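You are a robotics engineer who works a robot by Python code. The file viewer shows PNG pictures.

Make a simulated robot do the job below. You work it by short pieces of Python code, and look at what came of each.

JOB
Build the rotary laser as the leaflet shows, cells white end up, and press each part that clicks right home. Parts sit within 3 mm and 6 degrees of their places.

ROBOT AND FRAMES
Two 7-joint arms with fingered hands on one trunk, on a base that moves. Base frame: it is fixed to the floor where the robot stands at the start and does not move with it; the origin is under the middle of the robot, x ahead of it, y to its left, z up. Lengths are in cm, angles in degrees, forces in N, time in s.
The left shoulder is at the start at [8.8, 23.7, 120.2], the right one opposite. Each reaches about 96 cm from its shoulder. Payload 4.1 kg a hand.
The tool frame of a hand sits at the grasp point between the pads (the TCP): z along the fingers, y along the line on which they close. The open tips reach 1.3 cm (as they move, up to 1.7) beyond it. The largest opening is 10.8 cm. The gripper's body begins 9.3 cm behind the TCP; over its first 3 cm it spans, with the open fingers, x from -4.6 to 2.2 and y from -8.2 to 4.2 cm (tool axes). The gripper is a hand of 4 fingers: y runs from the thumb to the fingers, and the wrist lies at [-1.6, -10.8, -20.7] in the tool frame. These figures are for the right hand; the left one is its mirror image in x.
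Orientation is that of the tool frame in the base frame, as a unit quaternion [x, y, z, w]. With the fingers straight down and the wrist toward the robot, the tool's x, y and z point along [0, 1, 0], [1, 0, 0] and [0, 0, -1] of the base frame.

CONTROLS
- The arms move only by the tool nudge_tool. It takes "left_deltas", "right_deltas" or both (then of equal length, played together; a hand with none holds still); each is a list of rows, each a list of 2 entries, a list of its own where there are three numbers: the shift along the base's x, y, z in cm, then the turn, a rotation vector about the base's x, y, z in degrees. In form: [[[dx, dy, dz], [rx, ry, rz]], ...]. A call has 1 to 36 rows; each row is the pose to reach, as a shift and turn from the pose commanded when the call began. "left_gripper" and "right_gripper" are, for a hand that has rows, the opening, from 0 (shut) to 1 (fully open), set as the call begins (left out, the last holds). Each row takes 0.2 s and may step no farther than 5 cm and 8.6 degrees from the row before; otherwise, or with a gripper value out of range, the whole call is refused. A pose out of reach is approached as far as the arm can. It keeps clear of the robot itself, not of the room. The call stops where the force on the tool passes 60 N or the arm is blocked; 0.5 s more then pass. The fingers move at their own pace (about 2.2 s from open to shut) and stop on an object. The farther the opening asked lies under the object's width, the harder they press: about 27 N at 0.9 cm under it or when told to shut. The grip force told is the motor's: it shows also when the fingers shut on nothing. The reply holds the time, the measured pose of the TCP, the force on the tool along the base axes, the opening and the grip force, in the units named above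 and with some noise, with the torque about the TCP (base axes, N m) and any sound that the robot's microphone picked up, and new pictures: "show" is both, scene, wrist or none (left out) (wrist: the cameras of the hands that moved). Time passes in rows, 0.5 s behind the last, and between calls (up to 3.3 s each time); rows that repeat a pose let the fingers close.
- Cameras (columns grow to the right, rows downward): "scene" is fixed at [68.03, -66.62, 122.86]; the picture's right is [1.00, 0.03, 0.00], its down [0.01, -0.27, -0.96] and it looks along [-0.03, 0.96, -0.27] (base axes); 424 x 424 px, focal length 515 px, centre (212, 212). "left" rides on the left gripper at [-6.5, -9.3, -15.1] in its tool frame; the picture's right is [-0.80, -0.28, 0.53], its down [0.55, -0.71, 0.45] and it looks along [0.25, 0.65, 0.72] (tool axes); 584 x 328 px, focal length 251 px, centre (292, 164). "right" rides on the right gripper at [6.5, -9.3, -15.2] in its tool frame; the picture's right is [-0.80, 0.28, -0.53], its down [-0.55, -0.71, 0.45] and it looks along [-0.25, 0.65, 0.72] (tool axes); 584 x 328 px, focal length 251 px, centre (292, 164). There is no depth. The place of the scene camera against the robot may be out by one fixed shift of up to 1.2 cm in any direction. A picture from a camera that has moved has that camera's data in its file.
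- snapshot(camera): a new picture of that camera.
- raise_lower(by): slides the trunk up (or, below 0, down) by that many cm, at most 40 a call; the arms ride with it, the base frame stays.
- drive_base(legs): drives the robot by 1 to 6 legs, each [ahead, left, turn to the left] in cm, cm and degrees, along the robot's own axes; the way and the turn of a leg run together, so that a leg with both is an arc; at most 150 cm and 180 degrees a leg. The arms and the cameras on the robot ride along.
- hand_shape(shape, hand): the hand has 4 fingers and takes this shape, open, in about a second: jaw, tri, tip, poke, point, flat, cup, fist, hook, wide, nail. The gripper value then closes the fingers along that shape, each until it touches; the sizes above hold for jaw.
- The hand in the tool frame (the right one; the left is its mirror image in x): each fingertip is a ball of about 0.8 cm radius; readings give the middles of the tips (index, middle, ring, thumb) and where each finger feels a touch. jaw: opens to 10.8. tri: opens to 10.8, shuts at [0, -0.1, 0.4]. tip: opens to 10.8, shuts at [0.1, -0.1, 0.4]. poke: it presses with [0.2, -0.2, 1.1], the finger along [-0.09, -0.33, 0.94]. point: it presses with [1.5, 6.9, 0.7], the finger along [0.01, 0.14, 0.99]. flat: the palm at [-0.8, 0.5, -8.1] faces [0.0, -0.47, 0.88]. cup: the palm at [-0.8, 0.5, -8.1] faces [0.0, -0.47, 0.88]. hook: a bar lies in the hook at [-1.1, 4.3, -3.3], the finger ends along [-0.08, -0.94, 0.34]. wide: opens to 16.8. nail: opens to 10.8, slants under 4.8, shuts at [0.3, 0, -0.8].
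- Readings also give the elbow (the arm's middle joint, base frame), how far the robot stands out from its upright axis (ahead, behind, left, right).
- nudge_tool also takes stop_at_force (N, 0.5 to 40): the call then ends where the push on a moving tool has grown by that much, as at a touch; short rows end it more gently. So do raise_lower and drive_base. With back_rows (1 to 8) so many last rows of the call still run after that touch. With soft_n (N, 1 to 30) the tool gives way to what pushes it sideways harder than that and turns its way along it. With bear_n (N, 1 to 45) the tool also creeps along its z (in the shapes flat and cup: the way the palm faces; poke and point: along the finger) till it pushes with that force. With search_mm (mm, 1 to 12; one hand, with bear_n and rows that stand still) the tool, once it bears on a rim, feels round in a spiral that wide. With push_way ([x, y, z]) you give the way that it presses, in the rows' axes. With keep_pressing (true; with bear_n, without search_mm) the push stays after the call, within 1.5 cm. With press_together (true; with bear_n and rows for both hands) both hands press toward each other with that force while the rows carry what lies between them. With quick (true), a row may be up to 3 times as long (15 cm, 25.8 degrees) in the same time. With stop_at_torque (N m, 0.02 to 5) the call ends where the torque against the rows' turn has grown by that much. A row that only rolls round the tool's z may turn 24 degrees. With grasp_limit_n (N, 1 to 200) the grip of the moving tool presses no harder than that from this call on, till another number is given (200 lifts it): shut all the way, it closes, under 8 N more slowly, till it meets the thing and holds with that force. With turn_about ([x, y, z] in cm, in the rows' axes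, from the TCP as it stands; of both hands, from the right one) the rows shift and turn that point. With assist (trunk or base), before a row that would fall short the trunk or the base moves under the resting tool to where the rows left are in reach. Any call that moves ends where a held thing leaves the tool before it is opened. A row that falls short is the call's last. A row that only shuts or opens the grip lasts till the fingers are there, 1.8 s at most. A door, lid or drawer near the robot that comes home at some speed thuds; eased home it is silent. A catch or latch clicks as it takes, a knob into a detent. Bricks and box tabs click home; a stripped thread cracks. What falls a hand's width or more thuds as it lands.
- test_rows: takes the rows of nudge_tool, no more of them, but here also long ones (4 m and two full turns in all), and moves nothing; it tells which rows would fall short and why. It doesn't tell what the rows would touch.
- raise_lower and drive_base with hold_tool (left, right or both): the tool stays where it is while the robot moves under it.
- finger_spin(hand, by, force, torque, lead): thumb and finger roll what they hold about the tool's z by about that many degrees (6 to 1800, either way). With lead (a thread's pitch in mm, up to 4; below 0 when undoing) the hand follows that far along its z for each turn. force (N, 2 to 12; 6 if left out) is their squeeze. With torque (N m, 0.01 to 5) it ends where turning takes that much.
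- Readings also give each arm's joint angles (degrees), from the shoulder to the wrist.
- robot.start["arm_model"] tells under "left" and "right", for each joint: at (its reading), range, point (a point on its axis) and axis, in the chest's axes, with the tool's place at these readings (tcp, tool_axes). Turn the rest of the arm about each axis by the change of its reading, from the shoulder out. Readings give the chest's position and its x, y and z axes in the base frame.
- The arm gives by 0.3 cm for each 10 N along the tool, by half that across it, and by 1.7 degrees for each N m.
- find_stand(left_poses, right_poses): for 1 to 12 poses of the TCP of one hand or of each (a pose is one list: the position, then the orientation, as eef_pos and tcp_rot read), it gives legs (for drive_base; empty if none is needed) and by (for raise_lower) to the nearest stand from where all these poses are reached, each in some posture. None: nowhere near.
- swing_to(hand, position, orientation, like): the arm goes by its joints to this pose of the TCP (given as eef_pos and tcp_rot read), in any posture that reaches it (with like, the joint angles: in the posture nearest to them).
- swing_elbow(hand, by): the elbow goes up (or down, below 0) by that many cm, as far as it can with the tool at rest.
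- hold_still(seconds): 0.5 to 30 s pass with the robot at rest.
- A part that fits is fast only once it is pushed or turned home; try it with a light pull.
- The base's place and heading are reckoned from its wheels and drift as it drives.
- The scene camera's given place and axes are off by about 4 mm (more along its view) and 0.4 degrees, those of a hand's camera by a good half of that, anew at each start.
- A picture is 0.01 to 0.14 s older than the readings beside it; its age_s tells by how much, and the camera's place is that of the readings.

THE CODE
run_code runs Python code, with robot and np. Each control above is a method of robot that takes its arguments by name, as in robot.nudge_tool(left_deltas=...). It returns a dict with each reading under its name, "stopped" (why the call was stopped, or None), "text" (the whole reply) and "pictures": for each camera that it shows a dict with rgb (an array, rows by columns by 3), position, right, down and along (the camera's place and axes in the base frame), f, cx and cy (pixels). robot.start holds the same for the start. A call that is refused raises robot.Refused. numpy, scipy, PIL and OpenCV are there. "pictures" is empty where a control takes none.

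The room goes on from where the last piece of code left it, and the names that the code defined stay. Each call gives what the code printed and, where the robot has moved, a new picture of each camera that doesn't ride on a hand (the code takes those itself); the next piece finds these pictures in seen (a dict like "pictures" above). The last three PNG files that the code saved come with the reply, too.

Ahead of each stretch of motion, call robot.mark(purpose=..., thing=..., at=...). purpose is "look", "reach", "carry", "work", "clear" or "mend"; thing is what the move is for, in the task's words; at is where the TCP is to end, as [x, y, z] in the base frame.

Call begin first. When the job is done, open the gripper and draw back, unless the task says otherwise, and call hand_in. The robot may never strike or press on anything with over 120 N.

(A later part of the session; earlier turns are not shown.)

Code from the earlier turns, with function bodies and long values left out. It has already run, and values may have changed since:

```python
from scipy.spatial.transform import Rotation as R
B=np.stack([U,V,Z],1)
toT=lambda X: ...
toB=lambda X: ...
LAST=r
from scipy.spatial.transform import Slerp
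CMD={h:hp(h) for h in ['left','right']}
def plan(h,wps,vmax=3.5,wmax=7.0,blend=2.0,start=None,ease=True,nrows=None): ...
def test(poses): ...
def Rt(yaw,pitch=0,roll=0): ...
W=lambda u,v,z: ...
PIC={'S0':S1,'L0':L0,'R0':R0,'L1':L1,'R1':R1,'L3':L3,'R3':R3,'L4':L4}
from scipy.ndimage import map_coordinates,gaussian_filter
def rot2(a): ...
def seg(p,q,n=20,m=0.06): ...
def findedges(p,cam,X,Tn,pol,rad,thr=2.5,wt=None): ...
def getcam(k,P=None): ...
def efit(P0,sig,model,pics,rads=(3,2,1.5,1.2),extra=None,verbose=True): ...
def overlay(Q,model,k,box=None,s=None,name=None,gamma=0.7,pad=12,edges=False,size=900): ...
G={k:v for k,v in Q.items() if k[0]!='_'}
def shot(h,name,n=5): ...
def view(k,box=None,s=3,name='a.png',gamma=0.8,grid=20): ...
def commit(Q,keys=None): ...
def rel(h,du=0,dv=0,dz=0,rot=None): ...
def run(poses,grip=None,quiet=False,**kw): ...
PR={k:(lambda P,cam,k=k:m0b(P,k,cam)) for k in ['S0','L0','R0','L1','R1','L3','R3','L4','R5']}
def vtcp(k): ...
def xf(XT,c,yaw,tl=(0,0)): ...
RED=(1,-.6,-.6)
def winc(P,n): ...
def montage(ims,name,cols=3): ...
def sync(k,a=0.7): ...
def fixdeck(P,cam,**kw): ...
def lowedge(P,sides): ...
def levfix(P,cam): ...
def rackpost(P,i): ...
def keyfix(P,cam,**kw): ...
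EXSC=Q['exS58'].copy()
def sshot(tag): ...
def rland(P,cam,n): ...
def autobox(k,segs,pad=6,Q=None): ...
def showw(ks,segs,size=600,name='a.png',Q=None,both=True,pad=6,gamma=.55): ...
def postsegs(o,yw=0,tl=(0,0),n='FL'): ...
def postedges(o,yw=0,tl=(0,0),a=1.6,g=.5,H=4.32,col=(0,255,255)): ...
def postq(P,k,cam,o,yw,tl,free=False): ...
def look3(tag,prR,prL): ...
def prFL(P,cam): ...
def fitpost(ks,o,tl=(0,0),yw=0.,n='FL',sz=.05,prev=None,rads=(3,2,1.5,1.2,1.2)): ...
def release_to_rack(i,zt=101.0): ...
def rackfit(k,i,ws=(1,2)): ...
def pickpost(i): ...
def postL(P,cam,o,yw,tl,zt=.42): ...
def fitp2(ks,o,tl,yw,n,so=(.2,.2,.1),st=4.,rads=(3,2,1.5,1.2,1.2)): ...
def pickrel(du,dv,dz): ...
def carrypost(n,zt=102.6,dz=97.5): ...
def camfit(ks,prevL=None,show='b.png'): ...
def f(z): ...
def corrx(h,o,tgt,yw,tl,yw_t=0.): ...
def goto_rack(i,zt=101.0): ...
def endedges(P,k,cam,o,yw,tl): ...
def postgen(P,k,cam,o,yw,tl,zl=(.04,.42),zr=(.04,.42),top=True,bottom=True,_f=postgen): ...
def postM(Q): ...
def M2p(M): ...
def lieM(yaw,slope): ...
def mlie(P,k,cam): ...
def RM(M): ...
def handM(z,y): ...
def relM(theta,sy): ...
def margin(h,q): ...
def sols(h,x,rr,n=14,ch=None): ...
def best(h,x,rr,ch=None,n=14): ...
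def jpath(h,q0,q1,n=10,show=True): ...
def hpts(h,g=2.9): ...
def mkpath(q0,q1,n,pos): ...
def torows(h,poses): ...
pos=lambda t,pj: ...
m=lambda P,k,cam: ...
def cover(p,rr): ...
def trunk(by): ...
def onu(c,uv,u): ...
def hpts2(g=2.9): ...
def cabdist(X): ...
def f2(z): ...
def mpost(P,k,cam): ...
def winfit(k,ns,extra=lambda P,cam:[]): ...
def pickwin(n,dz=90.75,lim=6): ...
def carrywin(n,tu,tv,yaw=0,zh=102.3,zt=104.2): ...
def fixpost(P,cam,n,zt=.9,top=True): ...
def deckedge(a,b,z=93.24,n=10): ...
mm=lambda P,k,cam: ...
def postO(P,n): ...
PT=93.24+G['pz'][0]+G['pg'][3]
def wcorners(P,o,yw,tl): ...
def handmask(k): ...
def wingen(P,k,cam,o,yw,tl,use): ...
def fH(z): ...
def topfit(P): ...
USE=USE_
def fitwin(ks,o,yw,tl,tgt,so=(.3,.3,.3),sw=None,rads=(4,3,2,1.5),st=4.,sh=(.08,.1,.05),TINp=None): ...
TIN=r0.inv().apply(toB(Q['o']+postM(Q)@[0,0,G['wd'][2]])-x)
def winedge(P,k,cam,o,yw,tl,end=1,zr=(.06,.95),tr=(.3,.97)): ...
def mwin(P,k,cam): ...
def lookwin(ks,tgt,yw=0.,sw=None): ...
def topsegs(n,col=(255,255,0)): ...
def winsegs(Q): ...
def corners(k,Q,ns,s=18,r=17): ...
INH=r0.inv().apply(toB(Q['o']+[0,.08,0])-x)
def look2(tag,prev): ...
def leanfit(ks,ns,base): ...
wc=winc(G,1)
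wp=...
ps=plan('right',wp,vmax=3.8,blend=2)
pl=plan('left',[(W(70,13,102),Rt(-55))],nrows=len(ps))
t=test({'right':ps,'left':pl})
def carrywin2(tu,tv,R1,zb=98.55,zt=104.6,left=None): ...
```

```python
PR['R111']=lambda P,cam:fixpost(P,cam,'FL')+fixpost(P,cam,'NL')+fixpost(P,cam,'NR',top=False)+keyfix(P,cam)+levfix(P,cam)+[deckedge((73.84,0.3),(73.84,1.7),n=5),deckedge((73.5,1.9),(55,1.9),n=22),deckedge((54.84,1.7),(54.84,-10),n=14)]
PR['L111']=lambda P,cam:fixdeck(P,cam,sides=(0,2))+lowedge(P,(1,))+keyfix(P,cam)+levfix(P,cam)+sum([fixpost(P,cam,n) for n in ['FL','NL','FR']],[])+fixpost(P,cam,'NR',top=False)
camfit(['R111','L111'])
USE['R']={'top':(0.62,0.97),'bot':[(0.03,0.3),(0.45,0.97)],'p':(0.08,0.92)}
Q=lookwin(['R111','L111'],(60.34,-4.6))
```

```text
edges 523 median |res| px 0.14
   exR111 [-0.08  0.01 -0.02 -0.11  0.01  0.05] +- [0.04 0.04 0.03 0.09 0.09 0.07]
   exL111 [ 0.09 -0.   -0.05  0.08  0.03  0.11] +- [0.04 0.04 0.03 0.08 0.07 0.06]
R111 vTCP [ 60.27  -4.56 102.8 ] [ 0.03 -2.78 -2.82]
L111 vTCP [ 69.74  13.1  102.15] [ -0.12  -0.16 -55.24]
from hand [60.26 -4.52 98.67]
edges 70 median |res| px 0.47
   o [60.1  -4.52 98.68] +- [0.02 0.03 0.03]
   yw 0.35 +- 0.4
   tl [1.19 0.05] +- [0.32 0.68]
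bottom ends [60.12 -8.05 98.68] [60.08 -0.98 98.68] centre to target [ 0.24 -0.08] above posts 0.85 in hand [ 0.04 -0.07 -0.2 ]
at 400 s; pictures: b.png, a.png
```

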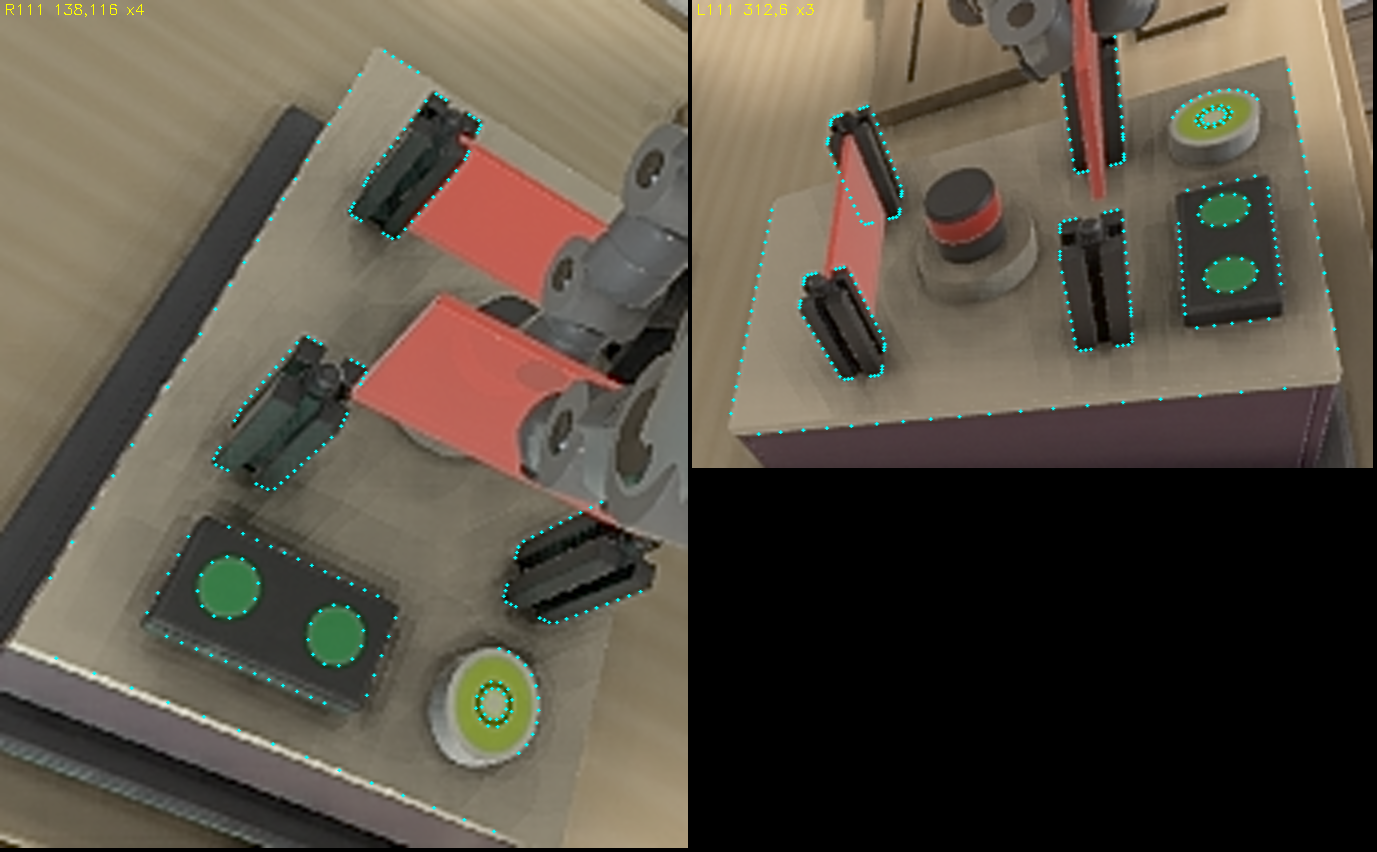

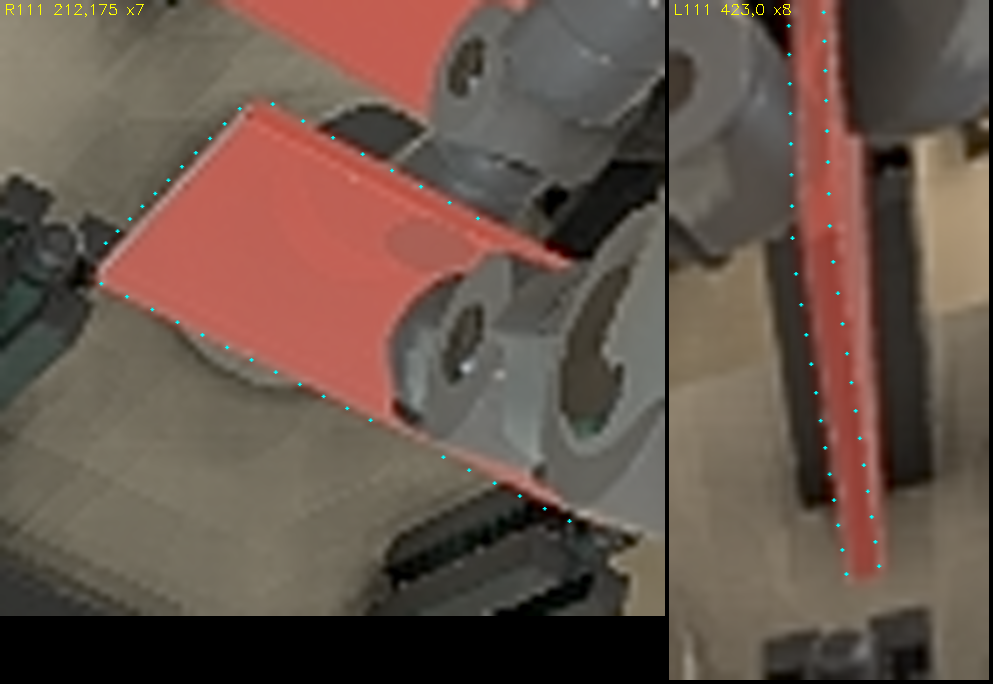

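```python
def boxsil(dim,o,yw,tl,cam,dens=3.0,m=.06):
    t,l,hh=dim;M=R.from_rotvec(np.radians([-tl[1],tl[0],0])).as_matrix()@rot2(yw);cl=M.T@(toT(cam['position'])-np.array(o,float))-[0,0,hh/2]
    hd=np.array([t,l,hh])/2;L=[]
    for ax in range(3):
        a,b=[i for i in range(3) if i!=ax]
        for sa in(1,-1):
            for sb in(1,-1):
                if (sa*cl[a]>hd[a])!=(sb*cl[b]>hd[b]):
                    p=np.zeros(3);p[a]=sa*hd[a];p[b]=sb*hd[b];q=p.copy();p[ax]=-hd[ax];q[ax]=hd[ax]
                    L.append((ax,sa,sb,p,q))
    out=[]
    for ax,sa,sb,p,q in L:
        if np.cross(p,q)@cl<0:p,q=q,p
        n=max(2,int(2*hd[ax]*dens));X,Tn=seg(p+[0,0,hh/2],q+[0,0,hh/2],n,m if ax else .3)
        out.append((X,Tn))
    return np.vstack([a for a,b in out]),np.vstack([b for a,b in out])
def redness(k,uv):
    g=np.asarray(PIC[k]['rgb'],float);rd=g[...,0]-(g[...,1]+g[...,2])/2
    return map_coordinates(rd,[uv[:,1]-.5,uv[:,0]-.5],order=1,mode='nearest')
def fitw(ks,o,yw,tl,tgt,so=(.2,.2,.15),st=3.,its=((4,3),(2,1.5),(1.5,1.2)),prior=True,sh=(.1,.1,.06),show=True,excl={}):
    P={**G,'o':np.array(o,float),'yw':float(yw),'tl':np.array(tl,float)};P.update(_o=P['o'].copy(),_yw=P['yw'],_tl=P['tl'].copy())
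    pri={k:P[k] for k in('_o','_yw','_tl')}
    x,rr=vtcp(ks[0]);ex=lambda P:(rr.inv().apply(toB(P['o']+postM(P)@[0,0,P['wd'][2]])-x)-TIN)/np.array(sh)
    for j,rads in enumerate(its):
        pts={}
        for k in ks:
            cam=getcam(k,P);X,Tn=boxsil(P['wd'],P['o'],P['yw'],P['tl'],cam);Xw,Tw=xf((X,Tn),P['o'],P['yw'],P['tl'])
            e,n,ok=findedges(PIC[k],cam,Xw,Tw,1,rads[0],wt=RED)
            ok&=(redness(k,e-1.3*n)>55)&(redness(k,e+2.5*n)<45)
            for (x0,y0,x1,y1) in excl.get(k[0],[]): ok&=~((e[:,0]>x0)&(e[:,0]<x1)&(e[:,1]>y0)&(e[:,1]<y1))
            pts[k]=(X[ok],Tn[ok])
        mm=lambda P,k,cam:[('w',xf(pts[k],P['o'],P['yw'],P['tl']),1,RED)]
        P=efit({**P,**pri},{'o':list(so),'yw':3.,'tl':[st,st]},mm,ks,rads=rads,extra=ex if prior else None,verbose=j==len(its)-1)
    k=wcorners(P,P['o'],P['yw'],P['tl']);a,b=(k[0]+k[3])/2,(k[1]+k[2])/2
    print('bottom ends',a.round(2),b.round(2),'centre to target',(np.array(tgt)-P['o'][:2]).round(2),'above posts',round(P['o'][2]-PT,2),'in hand',(ex(P)*sh+TIN).round(2))
    if show: montage([overlay(P,mm,k_,size=750,gamma=.7,pad=18) for k_ in ks],'a.png')
    return P
Q=fitw(['R111','L111'],Q['o'],Q['yw'],Q['tl'],(60.34,-4.6))
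sshot('111');view('S111',(130,165,230,265),s=9,name='b.png',gamma=.6)
```

```text
Traceback (most recent call last):
  File "code248", line 38, in <module>
    Q=fitw(['R111','L111'],Q['o'],Q['yw'],Q['tl'],(60.34,-4.6))
  File "code248", line 33, in fitw
    P=efit({**P,**pri},{'o':list(so),'yw':3.,'tl':[st,st]},mm,ks,rads=rads,extra=ex if prior else None,verbose=j==len(its)-1)
  File "code20", line 53, in efit
    P={k:np.array(v,float) for k,v in P0.items()};keys=list(sig);
         ~~~~~~~~^^^^^^^^^
TypeError: float() argument must be a string or a real number, not 'dict'
at 400 s; pictures: none, as the robot has not moved
```

```python
def fitw(ks,o,yw,tl,tgt,so=(.2,.2,.15),st=3.,its=((4,3),(2,1.5),(1.5,1.2)),prior=True,sh=(.1,.1,.06),show=True,excl={},wd=None):
    P={**G,'o':np.array(o,float),'yw':float(yw),'tl':np.array(tl,float)}
    pri={'_'+k:np.copy(P[k]) for k in('o','yw','tl','wd')}
    x,rr=vtcp(ks[0]);ex=lambda P:(rr.inv().apply(toB(P['o']+postM(P)@[0,0,P['wd'][2]])-x)-TIN)/np.array(sh)
    for j,rads in enumerate(its):
        pts={}
        for k in ks:
            cam=getcam(k,P);X,Tn=boxsil(P['wd'],P['o'],P['yw'],P['tl'],cam);Xw,Tw=xf((X,Tn),P['o'],P['yw'],P['tl'])
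            e,n,ok=findedges(PIC[k],cam,Xw,Tw,1,rads[0],wt=RED)
            ok&=(redness(k,e-1.3*n)>55)&(redness(k,e+2.5*n)<45)
            for (x0,y0,x1,y1) in excl.get(k[0],[]): ok&=~((e[:,0]>x0)&(e[:,0]<x1)&(e[:,1]>y0)&(e[:,1]<y1))
            pts[k]=(X[ok]/P['wd'],Tn[ok])
        mm=lambda P,k,cam:[('w',xf((pts[k][0]*P['wd'],pts[k][1]),P['o'],P['yw'],P['tl']),1,RED)]
        P=efit({**{a:b for a,b in P.items() if a!='_M'},**pri},{'o':list(so),'yw':3.,'tl':[st,st],**({'wd':wd} if wd else {})},mm,ks,rads=rads,extra=ex if prior else None,verbose=j==len(its)-1)
    k=wcorners(P,P['o'],P['yw'],P['tl']);a,b=(k[0]+k[3])/2,(k[1]+k[2])/2
    print('bottom ends',a.round(2),b.round(2),'centre to target',(np.array(tgt)-P['o'][:2]).round(2),'above posts',round(P['o'][2]-PT,2),'in hand',(ex(P)*sh+TIN).round(2))
    if show: montage([overlay(P,mm,k_,size=750,gamma=.7,pad=18) for k_ in ks],'a.png')
    return P
Q=fitw(['R111','L111'],Q['o'],Q['yw'],Q['tl'],(60.34,-4.6))
sshot('111');view('S111',(130,165,230,265),s=9,name='b.png',gamma=.6)
```

```text
edges 67 median |res| px 0.21
   o [60.24 -4.76 98.7 ] +- [0.02 0.02 0.03]
   yw 2.86 +- 0.33
   tl [0.25 2.13] +- [0.33 0.55]
bottom ends [60.42 -8.29 98.83] [60.06 -1.23 98.57] centre to target [0.1  0.16] above posts 0.87 in hand [-0.04  0.   -0.22]
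at 400 s; pictures: a.png, b.png
```

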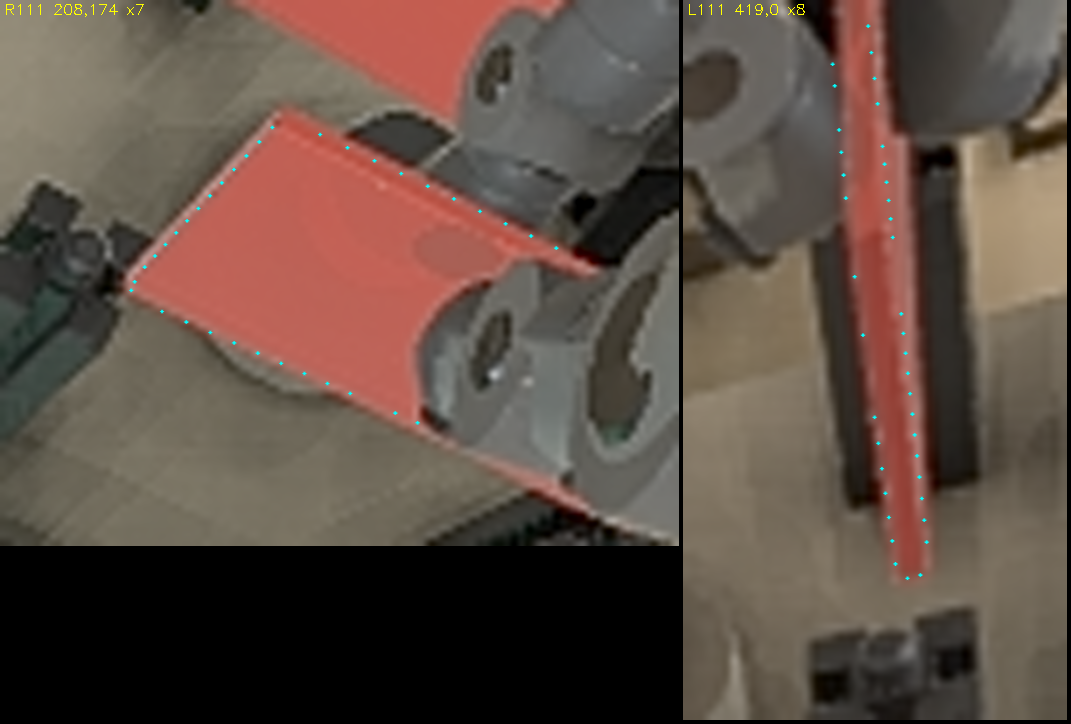

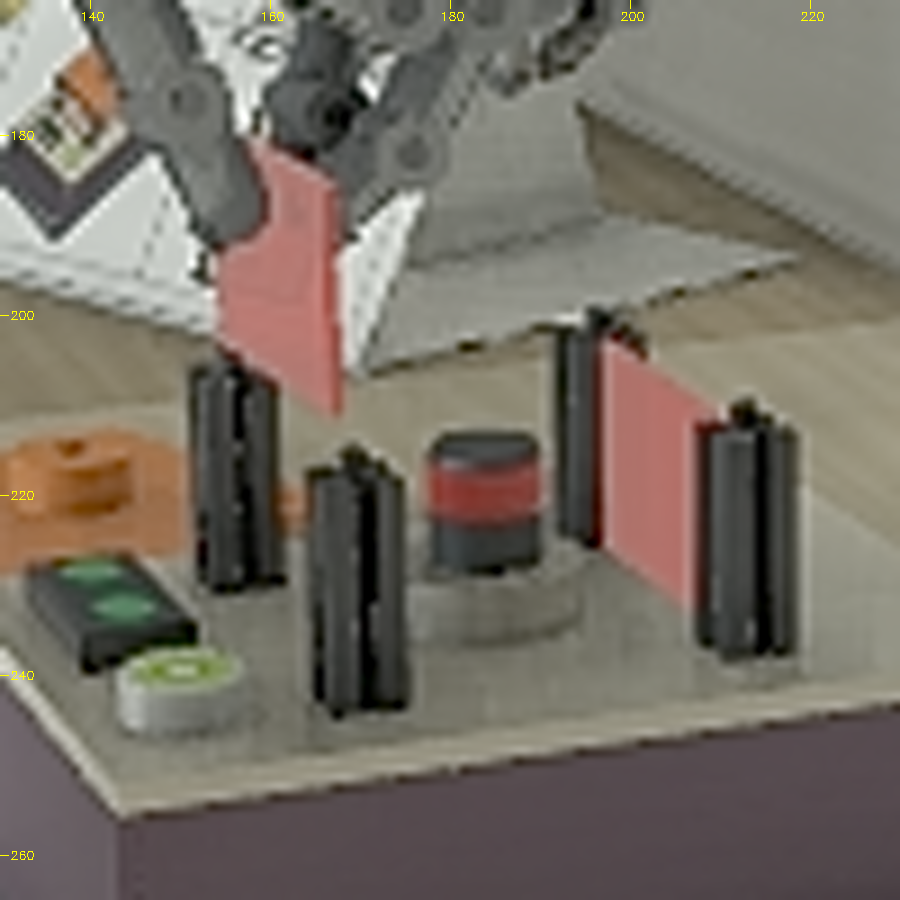

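```python
def fitw(ks,o,yw,tl,tgt,so=(.2,.2,.15),st=3.,its=((4,3),(2,1.5),(1.5,1.2)),prior=True,sh=(.1,.1,.06),show=True,excl={},wd=None,wts={}):
    P={**G,'o':np.array(o,float),'yw':float(yw),'tl':np.array(tl,float)}
    pri={'_'+k:np.copy(P[k]) for k in('o','yw','tl','wd')}
    WT={'R':(1,0,0),'L':(1,0,0),'S':RED,**wts}
    x,rr=vtcp(ks[0]);ex=lambda P:(rr.inv().apply(toB(P['o']+postM(P)@[0,0,P['wd'][2]])-x)-TIN)/np.array(sh)
    for j,rads in enumerate(its):
        pts={}
        for k in ks:
            cam=getcam(k,P);X,Tn=boxsil(P['wd'],P['o'],P['yw'],P['tl'],cam,dens=4 if k[0]!='S' else 2);Xw,Tw=xf((X,Tn),P['o'],P['yw'],P['tl'])
            e,n,ok=findedges(PIC[k],cam,Xw,Tw,1,rads[0],wt=WT[k[0]])
            ok&=(redness(k,e-1.6*n)>45)&(redness(k,e+2.5*n)<45)
            for (x0,y0,x1,y1) in excl.get(k[0],[]): ok&=~((e[:,0]>x0)&(e[:,0]<x1)&(e[:,1]>y0)&(e[:,1]<y1))
            pts[k]=(X[ok]/P['wd'],Tn[ok])
        mm=lambda P,k,cam:[('w',xf((pts[k][0]*P['wd'],pts[k][1]),P['o'],P['yw'],P['tl']),1,WT[k[0]])]
        P=efit({**{a:b for a,b in P.items() if a!='_M'},**pri},{'o':list(so),'yw':3.,'tl':[st,st],**({'wd':wd} if wd else {})},mm,ks,rads=rads,extra=ex if prior else None,verbose=j==len(its)-1)
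    k=wcorners(P,P['o'],P['yw'],P['tl']);a,b=(k[0]+k[3])/2,(k[1]+k[2])/2
    print('bottom ends',a.round(2),b.round(2),'centre to target',(np.array(tgt)-P['o'][:2]).round(2),'above posts',round(P['o'][2]-PT,2),'in hand',(ex(P)*sh+TIN).round(2))
    if show: montage([overlay(P,mm,k_,size=750,gamma=.7,pad=18 if k_[0]!='S' else 8) for k_ in ks],'a.png')
    return P
PRS=lambda P,cam:fixdeck(P,cam,sides=(0,))+lowedge(P,(3,))+sum([fixpost(P,cam,n) for n in ['NR','FR','NL']],[])+keyfix(P,cam)+levfix(P,cam)
def scenefit(k,show='c.png',pr=None):
    pr=pr or PRS;mm=lambda P,k_,cam:pr(P,cam)
    Qs=efit({**G,'ex'+k:EXSC.copy()},{'ex'+k:[.05,.05,.02,.03,.03,.05]},mm,[k],rads=(2,1.5,1.2));commit(Qs,['ex'+k])
    if show: overlay(Qs,mm,k,name=show)
scenefit('S111')
Q1=fitw(['R111','L111'],Q['o'],Q['yw'],Q['tl'],(60.34,-4.6),show=False)
Q2=fitw(['R111','L111','S111'],Q1['o'],Q1['yw'],Q1['tl'],(60.34,-4.6),wd=[.03,.03,.05])
```

```text
edges 243 median |res| px 0.19
   exS111 [-0.   -0.   -0.01 -0.    0.    0.01] +- [0.04 0.04 0.02 0.02 0.02 0.05]
edges 114 median |res| px 0.09
   o [60.09 -4.63 98.76] +- [0.01 0.02 0.02]
   yw 0.82 +- 0.21
   tl [1.25 1.21] +- [0.22 0.42]
bottom ends [60.14 -8.16 98.83] [60.04 -1.09 98.69] centre to target [0.25 0.03] above posts 0.93 in hand [ 0.02 -0.07 -0.28]
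edges 139 median |res| px 0.16
   o [60.1  -4.63 98.76] +- [0.01 0.02 0.03]
   yw 0.8 +- 0.2
   tl [1.05 1.23] +- [0.38 0.4 ]
   wd [0.3  7.07 4.31] +- [0.02 0.03 0.03]
bottom ends [60.15 -8.16 98.84] [60.05 -1.09 98.69] centre to target [0.24 0.03] above posts 0.93 in hand [ 0.02 -0.08 -0.28]
at 400 s; pictures: c.png, a.png
```

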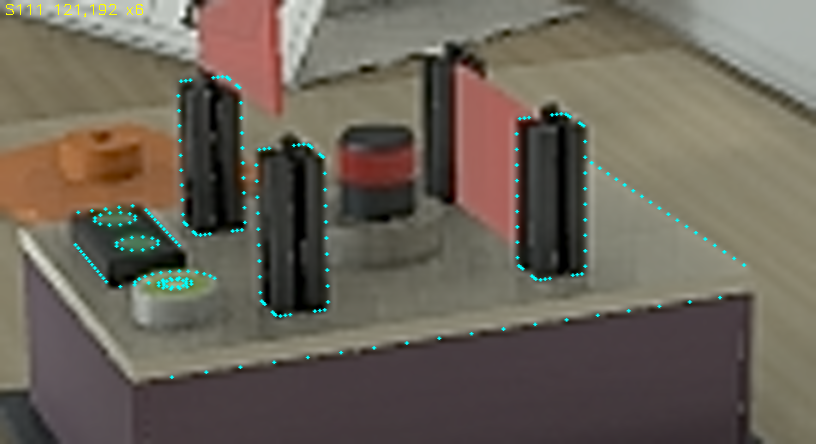

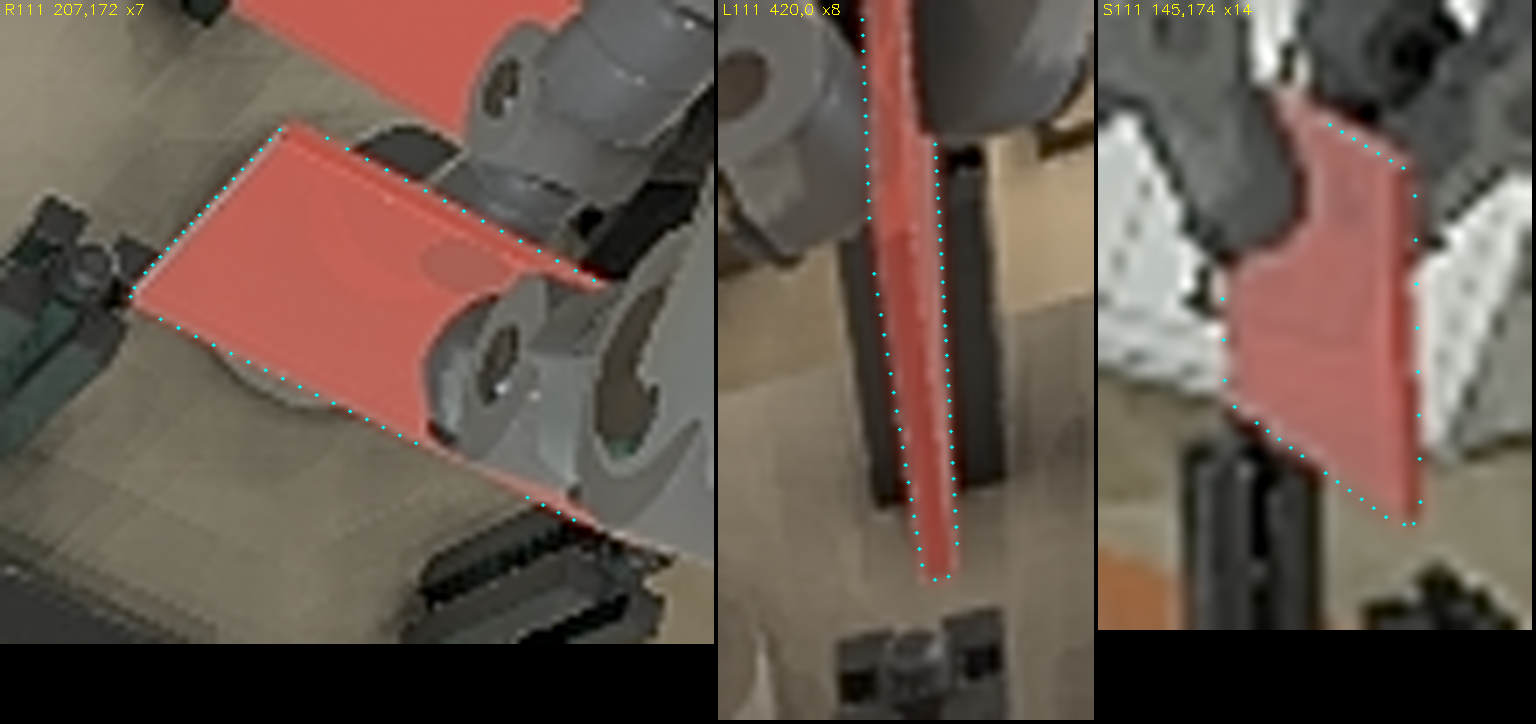

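```python
def look3b(tag,prev,scene=True):
    ks=look2(tag,prev)
    if scene: ks.append(sshot(tag))
    return ks
def follow(Qo,k0,k1):
    """carry the held part's pose from picture k0 to k1 with the hand"""
    x0,r0=vtcp(k0);x1,r1=vtcp(k1);D=r1*r0.inv();o=toT(x1+D.apply(toB(Qo['o'])-x0));M=B.T@D.as_matrix()@B@postM(Qo)
    tl=np.degrees([M[0,2],M[1,2]]);Mr=R.from_rotvec(np.radians([-tl[1],tl[0],0])).as_matrix().T@M
    return o,np.degrees(np.arctan2(Mr[1,0],Mr[0,0])),tl
Q=Q2;G['wd']=np.array([.3,7.07,4.32]);TIN=np.array([.02,-.07,-.28])
p=corrx('right',Q['o'],(60.34,-4.6,98.12),Q['yw'],Q['tl'])
c=CMD['right'][0];mid=p[0]+[0,0,.35]
r=run({'right':plan('right',[(mid,p[1],.3),(*p,.25)],blend=1)},stop_at_force=2.5)
ks=look3b('112','111');f=follow(Q,'R111','R112');print(f)
Q=fitw(ks,*f,(60.34,-4.6),its=((2,1.5),(1.5,1.2)))
```

```text
t=401.4 right T[ 60.51  -4.59 102.13] cmd[ 60.5   -4.7  102.04] yaw -3.6 z[ 0.07  0.02 -1.  ] F[-0.13 -0.05 -0.6 ] tq[ 0.01  0.01 -0.01] gap 0.0 gf 6.5 q[70, 22, -93, 131, 27, -109, 124] el[ 59. -38. 123.]
  > right_touch: [[0.87, -0.12, 0.54], [-1.08, 0.15, 0.34], -, [0.11, -0.29, 0.45]]
edges 514 median |res| px 0.14
   exR112 [ 0.02 -0.08  0.   -0.05  0.12  0.1 ] +- [0.04 0.04 0.03 0.09 0.09 0.07]
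   exL112 [ 0.09  0.01 -0.05  0.11  0.03  0.14] +- [0.04 0.04 0.03 0.08 0.07 0.06]
R112 vTCP [ 60.62  -4.69 102.02] [ 1.21 -4.15 -3.64]
L112 vTCP [ 69.77  13.08 102.14] [ -0.11  -0.17 -55.28]
(array([60.55, -4.67, 97.98]), np.float64(0.0023281520645825403), array([-0.35,  0.07]))
edges 143 median |res| px 0.17
   o [60.5  -4.63 97.99] +- [0.01 0.02 0.02]
   yw 1.03 +- 0.19
   tl [ 0.08 -0.61] +- [0.18 0.41]
bottom ends [60.57 -8.17 97.95] [60.44 -1.1  98.03] centre to target [-0.16  0.03] above posts 0.16 in hand [ 0.01 -0.09 -0.3 ]
at 401 s; pictures: scene, a.png
```

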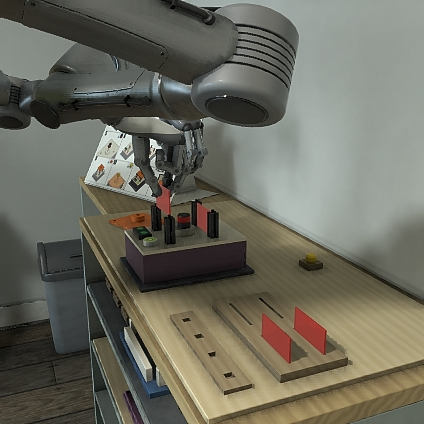

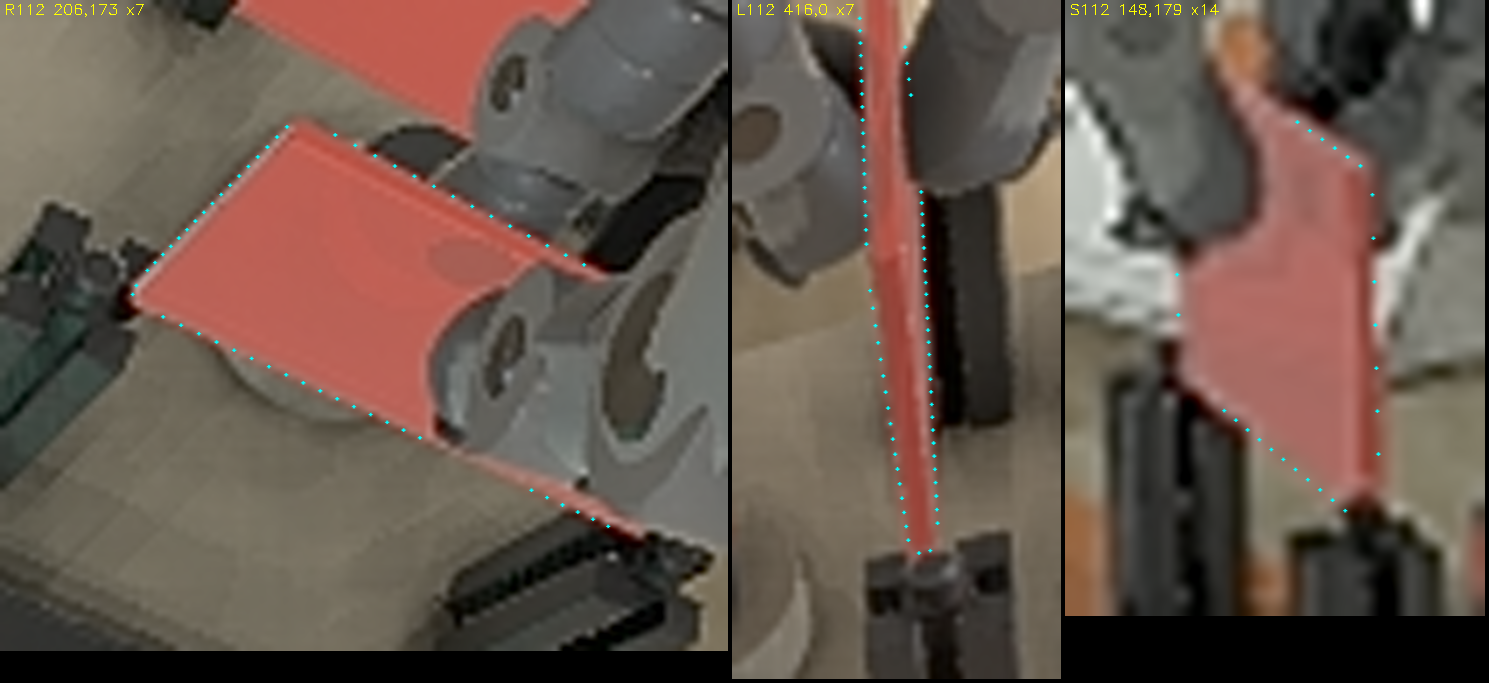

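```python
p=corrx('right',Q['o'],(60.35,-4.6,97.99),Q['yw']*.85,Q['tl']*.5)
r=run({'right':[p,p]})
ks=look3b('113','112');f=follow(Q,'R112','R113');print(f)
Q=fitw(ks,*f,(60.34,-4.6),its=((2,1.5),(1.5,1.2)))
```

```text
t=402.3 right T[ 60.27  -4.58 102.18] cmd[ 60.34  -4.64 102.04] yaw -4.7 z[ 0.07  0.01 -1.  ] F[ 0.03  0.31 -0.5 ] tq[-0.01  0.01 -0.02] gap 0.0 gf 6.3 q[71, 22, -94, 131, 29, -109, 126] el[ 60. -37. 124.]
  > right_touch: [[0.9, -0.06, 0.48], [-0.95, 0.14, 0.35], -, [0.05, -0.25, 0.46]]
edges 522 median |res| px 0.14
   exR113 [-0.11 -0.13 -0.14 -0.05  0.03  0.14] +- [0.04 0.04 0.03 0.09 0.09 0.07]
   exL113 [ 0.09  0.01 -0.05  0.13  0.02  0.15] +- [0.04 0.04 0.03 0.08 0.07 0.06]
R113 vTCP [ 60.35  -4.64 102.07] [ 0.94 -3.97 -4.81]
L113 vTCP [ 69.77  13.06 102.17] [ -0.09  -0.19 -55.3 ]
(array([60.22, -4.59, 98.05]), np.float64(-0.14324956824496954), array([ 0.27, -0.39]))
edges 144 median |res| px 0.08
   o [60.25 -4.57 98.04] +- [0.01 0.02 0.02]
   yw 0.25 +- 0.18
   tl [ 0.15 -0.7 ] +- [0.18 0.38]
bottom ends [60.26 -8.11 98.  ] [60.23 -1.04 98.08] centre to target [ 0.09 -0.03] above posts 0.21 in hand [ 0.01 -0.07 -0.29]
at 402 s; pictures: scene, a.png
```

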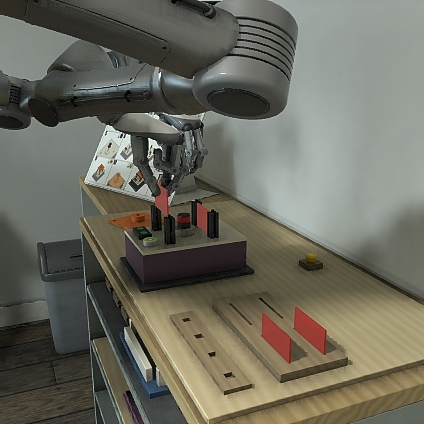

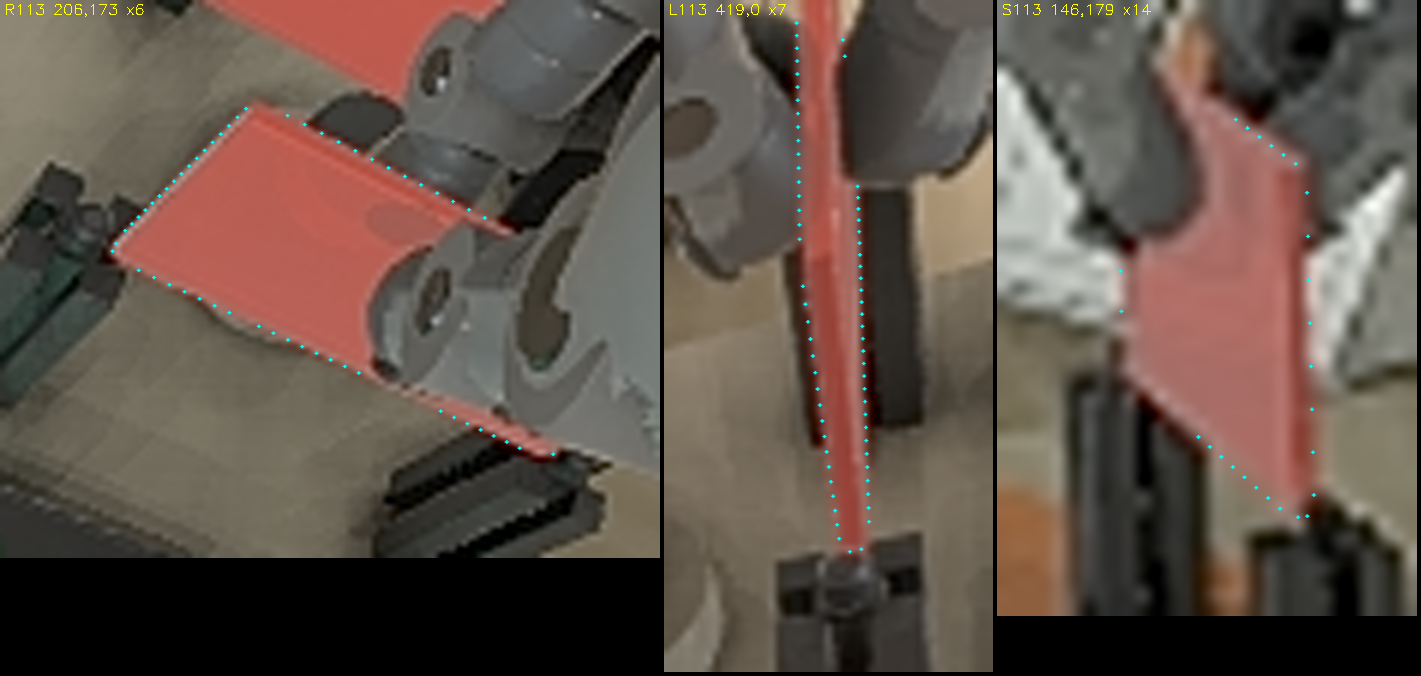

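```python
p=rel('right',.05,-.015,-.1)
r=run({'right':[p,p]})
ks=look3b('114','113');f=follow(Q,'R113','R114');print(f)
Q=fitw(ks,*f,(60.34,-4.6),its=((2,1.5),(1.5,1.2)))
```

```text
t=403.2 right T[ 60.27  -4.59 102.04] cmd[ 60.39  -4.66 101.94] yaw -4.7 z[ 0.07  0.01 -1.  ] F[-0.2   1.51 -0.1 ] tq[-0.02 -0.01 -0.01] gap 0.0 gf 6.1 q[72, 22, -96, 131, 30, -108, 128] el[ 60. -38. 124.]
  > right_touch: [[0.87, -0.09, 0.35], [-1.02, 0.01, 0.39], -, [0.14, -0.3, 0.38]]
edges 513 median |res| px 0.15
   exR114 [-0.02 -0.08 -0.08 -0.08  0.07  0.06] +- [0.04 0.04 0.03 0.08 0.09 0.06]
   exL114 [ 0.09  0.01 -0.06  0.13  0.03  0.14] +- [0.04 0.04 0.03 0.08 0.07 0.06]
R114 vTCP [ 60.38  -4.65 101.9 ] [ 0.9  -3.95 -4.84]
L114 vTCP [ 69.77  13.08 102.14] [ -0.12  -0.18 -55.3 ]
(array([60.27, -4.59, 97.87]), np.float64(0.22240800055728763), array([ 0.18, -0.66]))
edges 146 median |res| px 0.17
   o [60.24 -4.58 97.88] +- [0.01 0.02 0.02]
   yw 0.36 +- 0.19
   tl [ 0.56 -0.9 ] +- [0.18 0.41]
bottom ends [60.26 -8.11 97.82] [60.22 -1.04 97.93] centre to target [ 0.1  -0.02] above posts 0.05 in hand [ 0.   -0.07 -0.3 ]
at 403 s; pictures: scene, a.png
```

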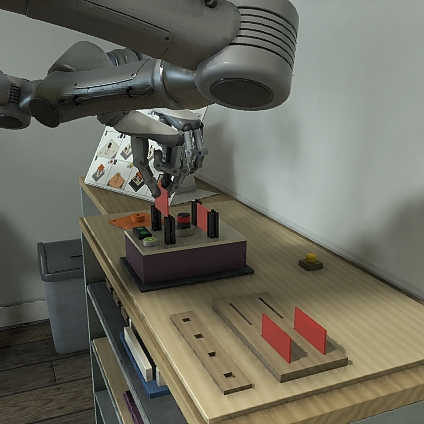

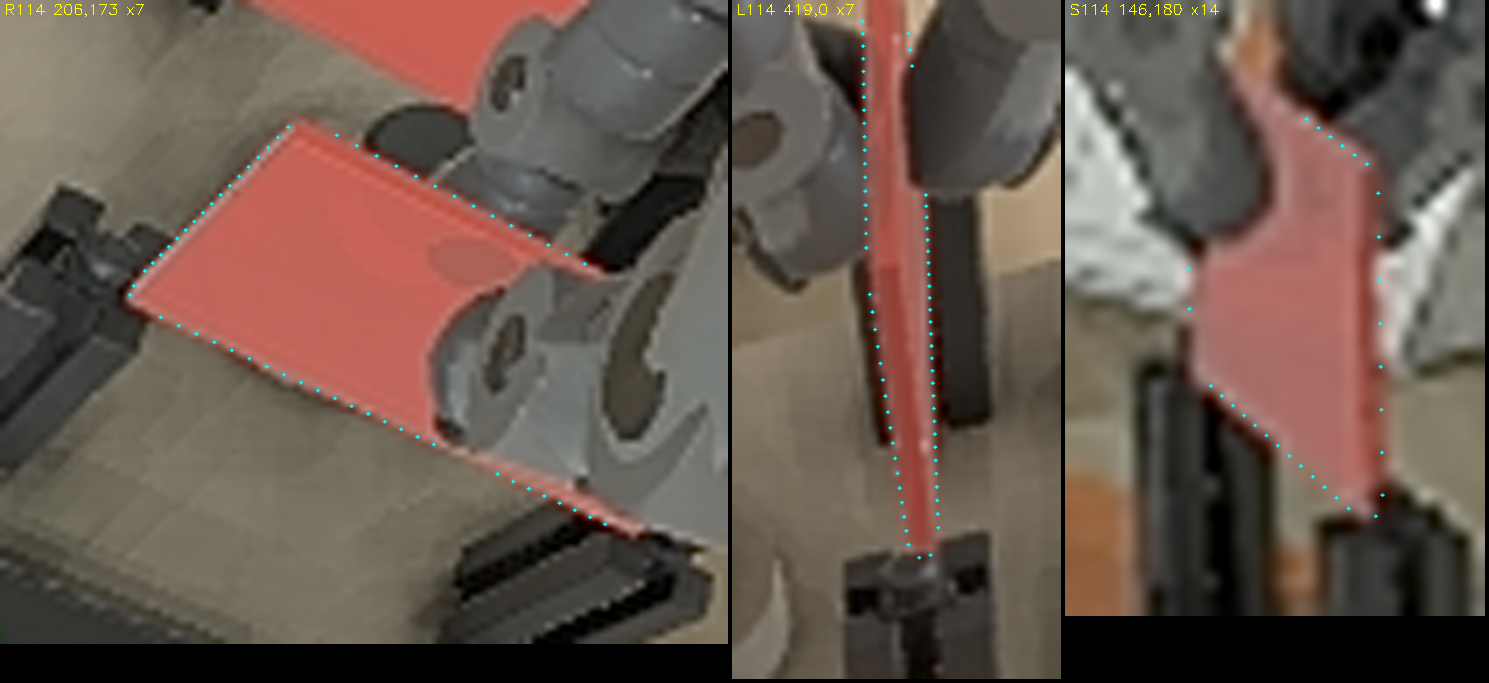

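```python
ps=[rel('right',.08,-.01,-.02),rel('right',.08,-.01,-.1),rel('right',.08,-.01,-.2)]
r=run({'right':ps},stop_at_force=2.5)
ks=look3b('115','114');f=follow(Q,'R114','R115');print(f)
Q=fitw(ks,*f,(60.34,-4.6),its=((2,1.5),(1.5,1.2)))
```

```text
t=404.3 right T[ 60.43  -4.56 101.81] cmd[ 60.47  -4.67 101.74] yaw -4.7 z[ 0.07  0.01 -1.  ] F[-0.3  -0.19  0.7 ] tq[-0.01  0.01  0.  ] gap 0.0 gf 6.1 q[75, 22, -98, 131, 31, -106, 130] el[ 61. -37. 126.]
  > right_touch: [[0.83, -0.08, 0.51], [-0.97, 0.13, 0.35], -, [0.15, -0.28, 0.35]]
edges 524 median |res| px 0.14
   exR115 [ 0.05 -0.1  -0.04 -0.06  0.11  0.05] +- [0.04 0.04 0.03 0.09 0.09 0.06]
   exL115 [ 0.09  0.01 -0.05  0.14  0.04  0.15] +- [0.04 0.04 0.03 0.08 0.07 0.06]
R115 vTCP [ 60.4   -4.66 101.69] [ 0.86 -4.03 -4.81]
L115 vTCP [ 69.77  13.06 102.15] [ -0.12  -0.19 -55.32]
(array([60.27, -4.59, 97.67]), np.float64(0.3801663950315172), array([ 0.48, -0.86]))
edges 140 median |res| px 0.08
   o [60.28 -4.59 97.65] +- [0.01 0.02 0.02]
   yw 0.46 +- 0.19
   tl [ 0.33 -0.8 ] +- [0.17 0.39]
bottom ends [60.31 -8.13 97.6 ] [60.25 -1.06 97.7 ] centre to target [ 0.06 -0.01] above posts -0.18 in hand [ 0.01 -0.07 -0.28]
at 404 s; pictures: scene, a.png
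```

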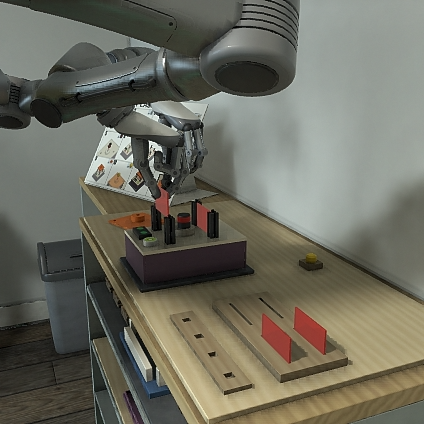

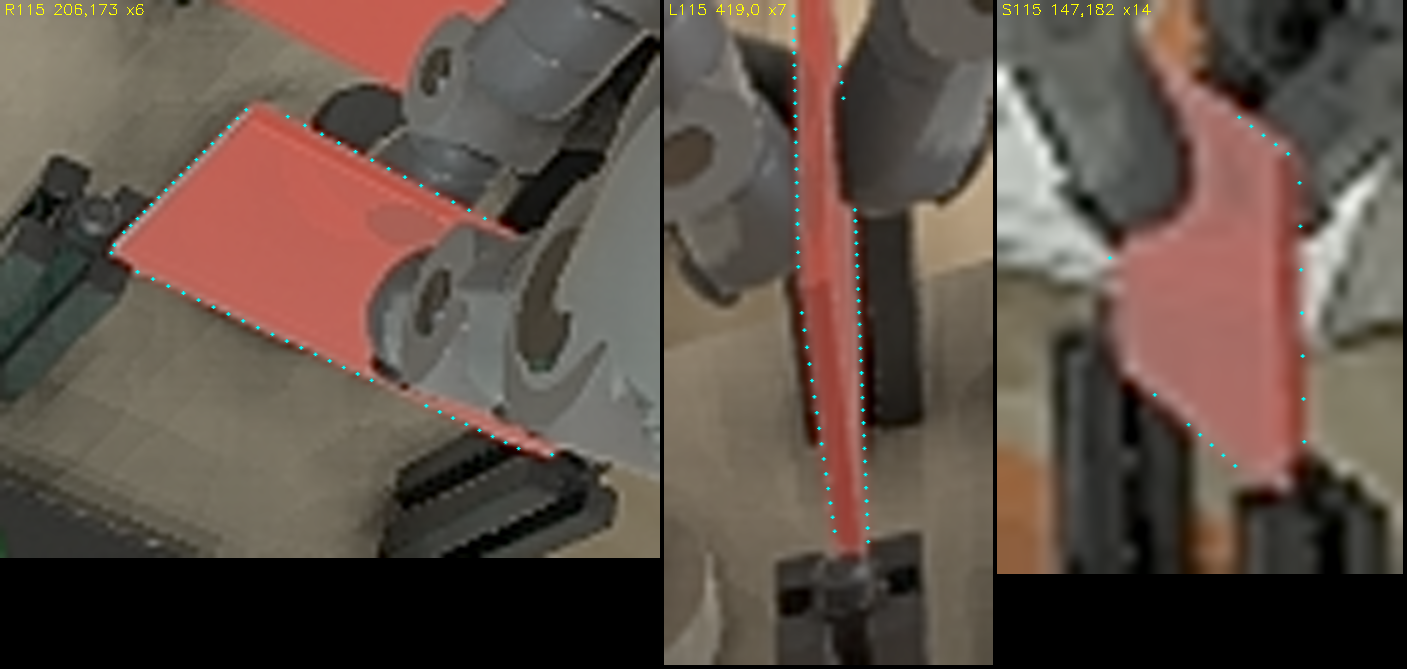

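```python
robot.mark(purpose="carry",thing="a red window, down the grooves",at=W(60.4,-4.66,97.4).tolist())
zs=list(np.arange(.3,3.95,.36))+[4.05,4.17,4.27,4.35,4.42,4.49,4.56,4.63]
ps=[rel('right',.02,0,-z) for z in zs]
r=run({'right':ps},stop_at_force=3.5,soft_n=1.0)
ks=look3b('116','115');f=follow(Q,'R115','R116');print(f)
view('R116',(170,130,350,310),s=5,name='b.png',gamma=.7);view('L116',(380,0,520,140),s=6,name='c.png',gamma=.7)
```

```text
t=408.6 right T[60.33 -4.56 97.27] cmd[60.33 -4.56 97.27] yaw -4.7 z[ 0.07  0.01 -1.  ] F[-0.54  0.02  1.3 ] tq[0.01 0.03 0.02] gap 0.0 gf 6.3 q[71, 21, -102, 126, 25, -103, 130] el[ 60. -37. 123.]
  > right_touch: [[0.89, -0.08, 0.47], [-0.98, 0.11, 0.28], -, [0.28, -0.32, 0.4]]
  > stopped in row 19 (right hand): the force on the tool changed by as much as was asked; the commanded pose now lies on the row's line, as far along as the tool got
edges 487 median |res| px 0.14
   exR116 [-0.06 -0.01 -0.02 -0.14  0.07  0.01] +- [0.04 0.03 0.02 0.09 0.09 0.06]
   exL116 [ 0.1   0.02 -0.06  0.13  0.02  0.13] +- [0.04 0.04 0.03 0.08 0.07 0.07]
R116 vTCP [60.47 -4.6  97.31] [ 0.94 -3.98 -4.82]
L116 vTCP [ 69.78  13.08 102.12] [ -0.14  -0.19 -55.28]
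(array([60.35, -4.53, 93.27]), np.float64(0.45551069220860896), array([ 0.38, -0.88]))
at 409 s; pictures: scene, b.png, c.png
```

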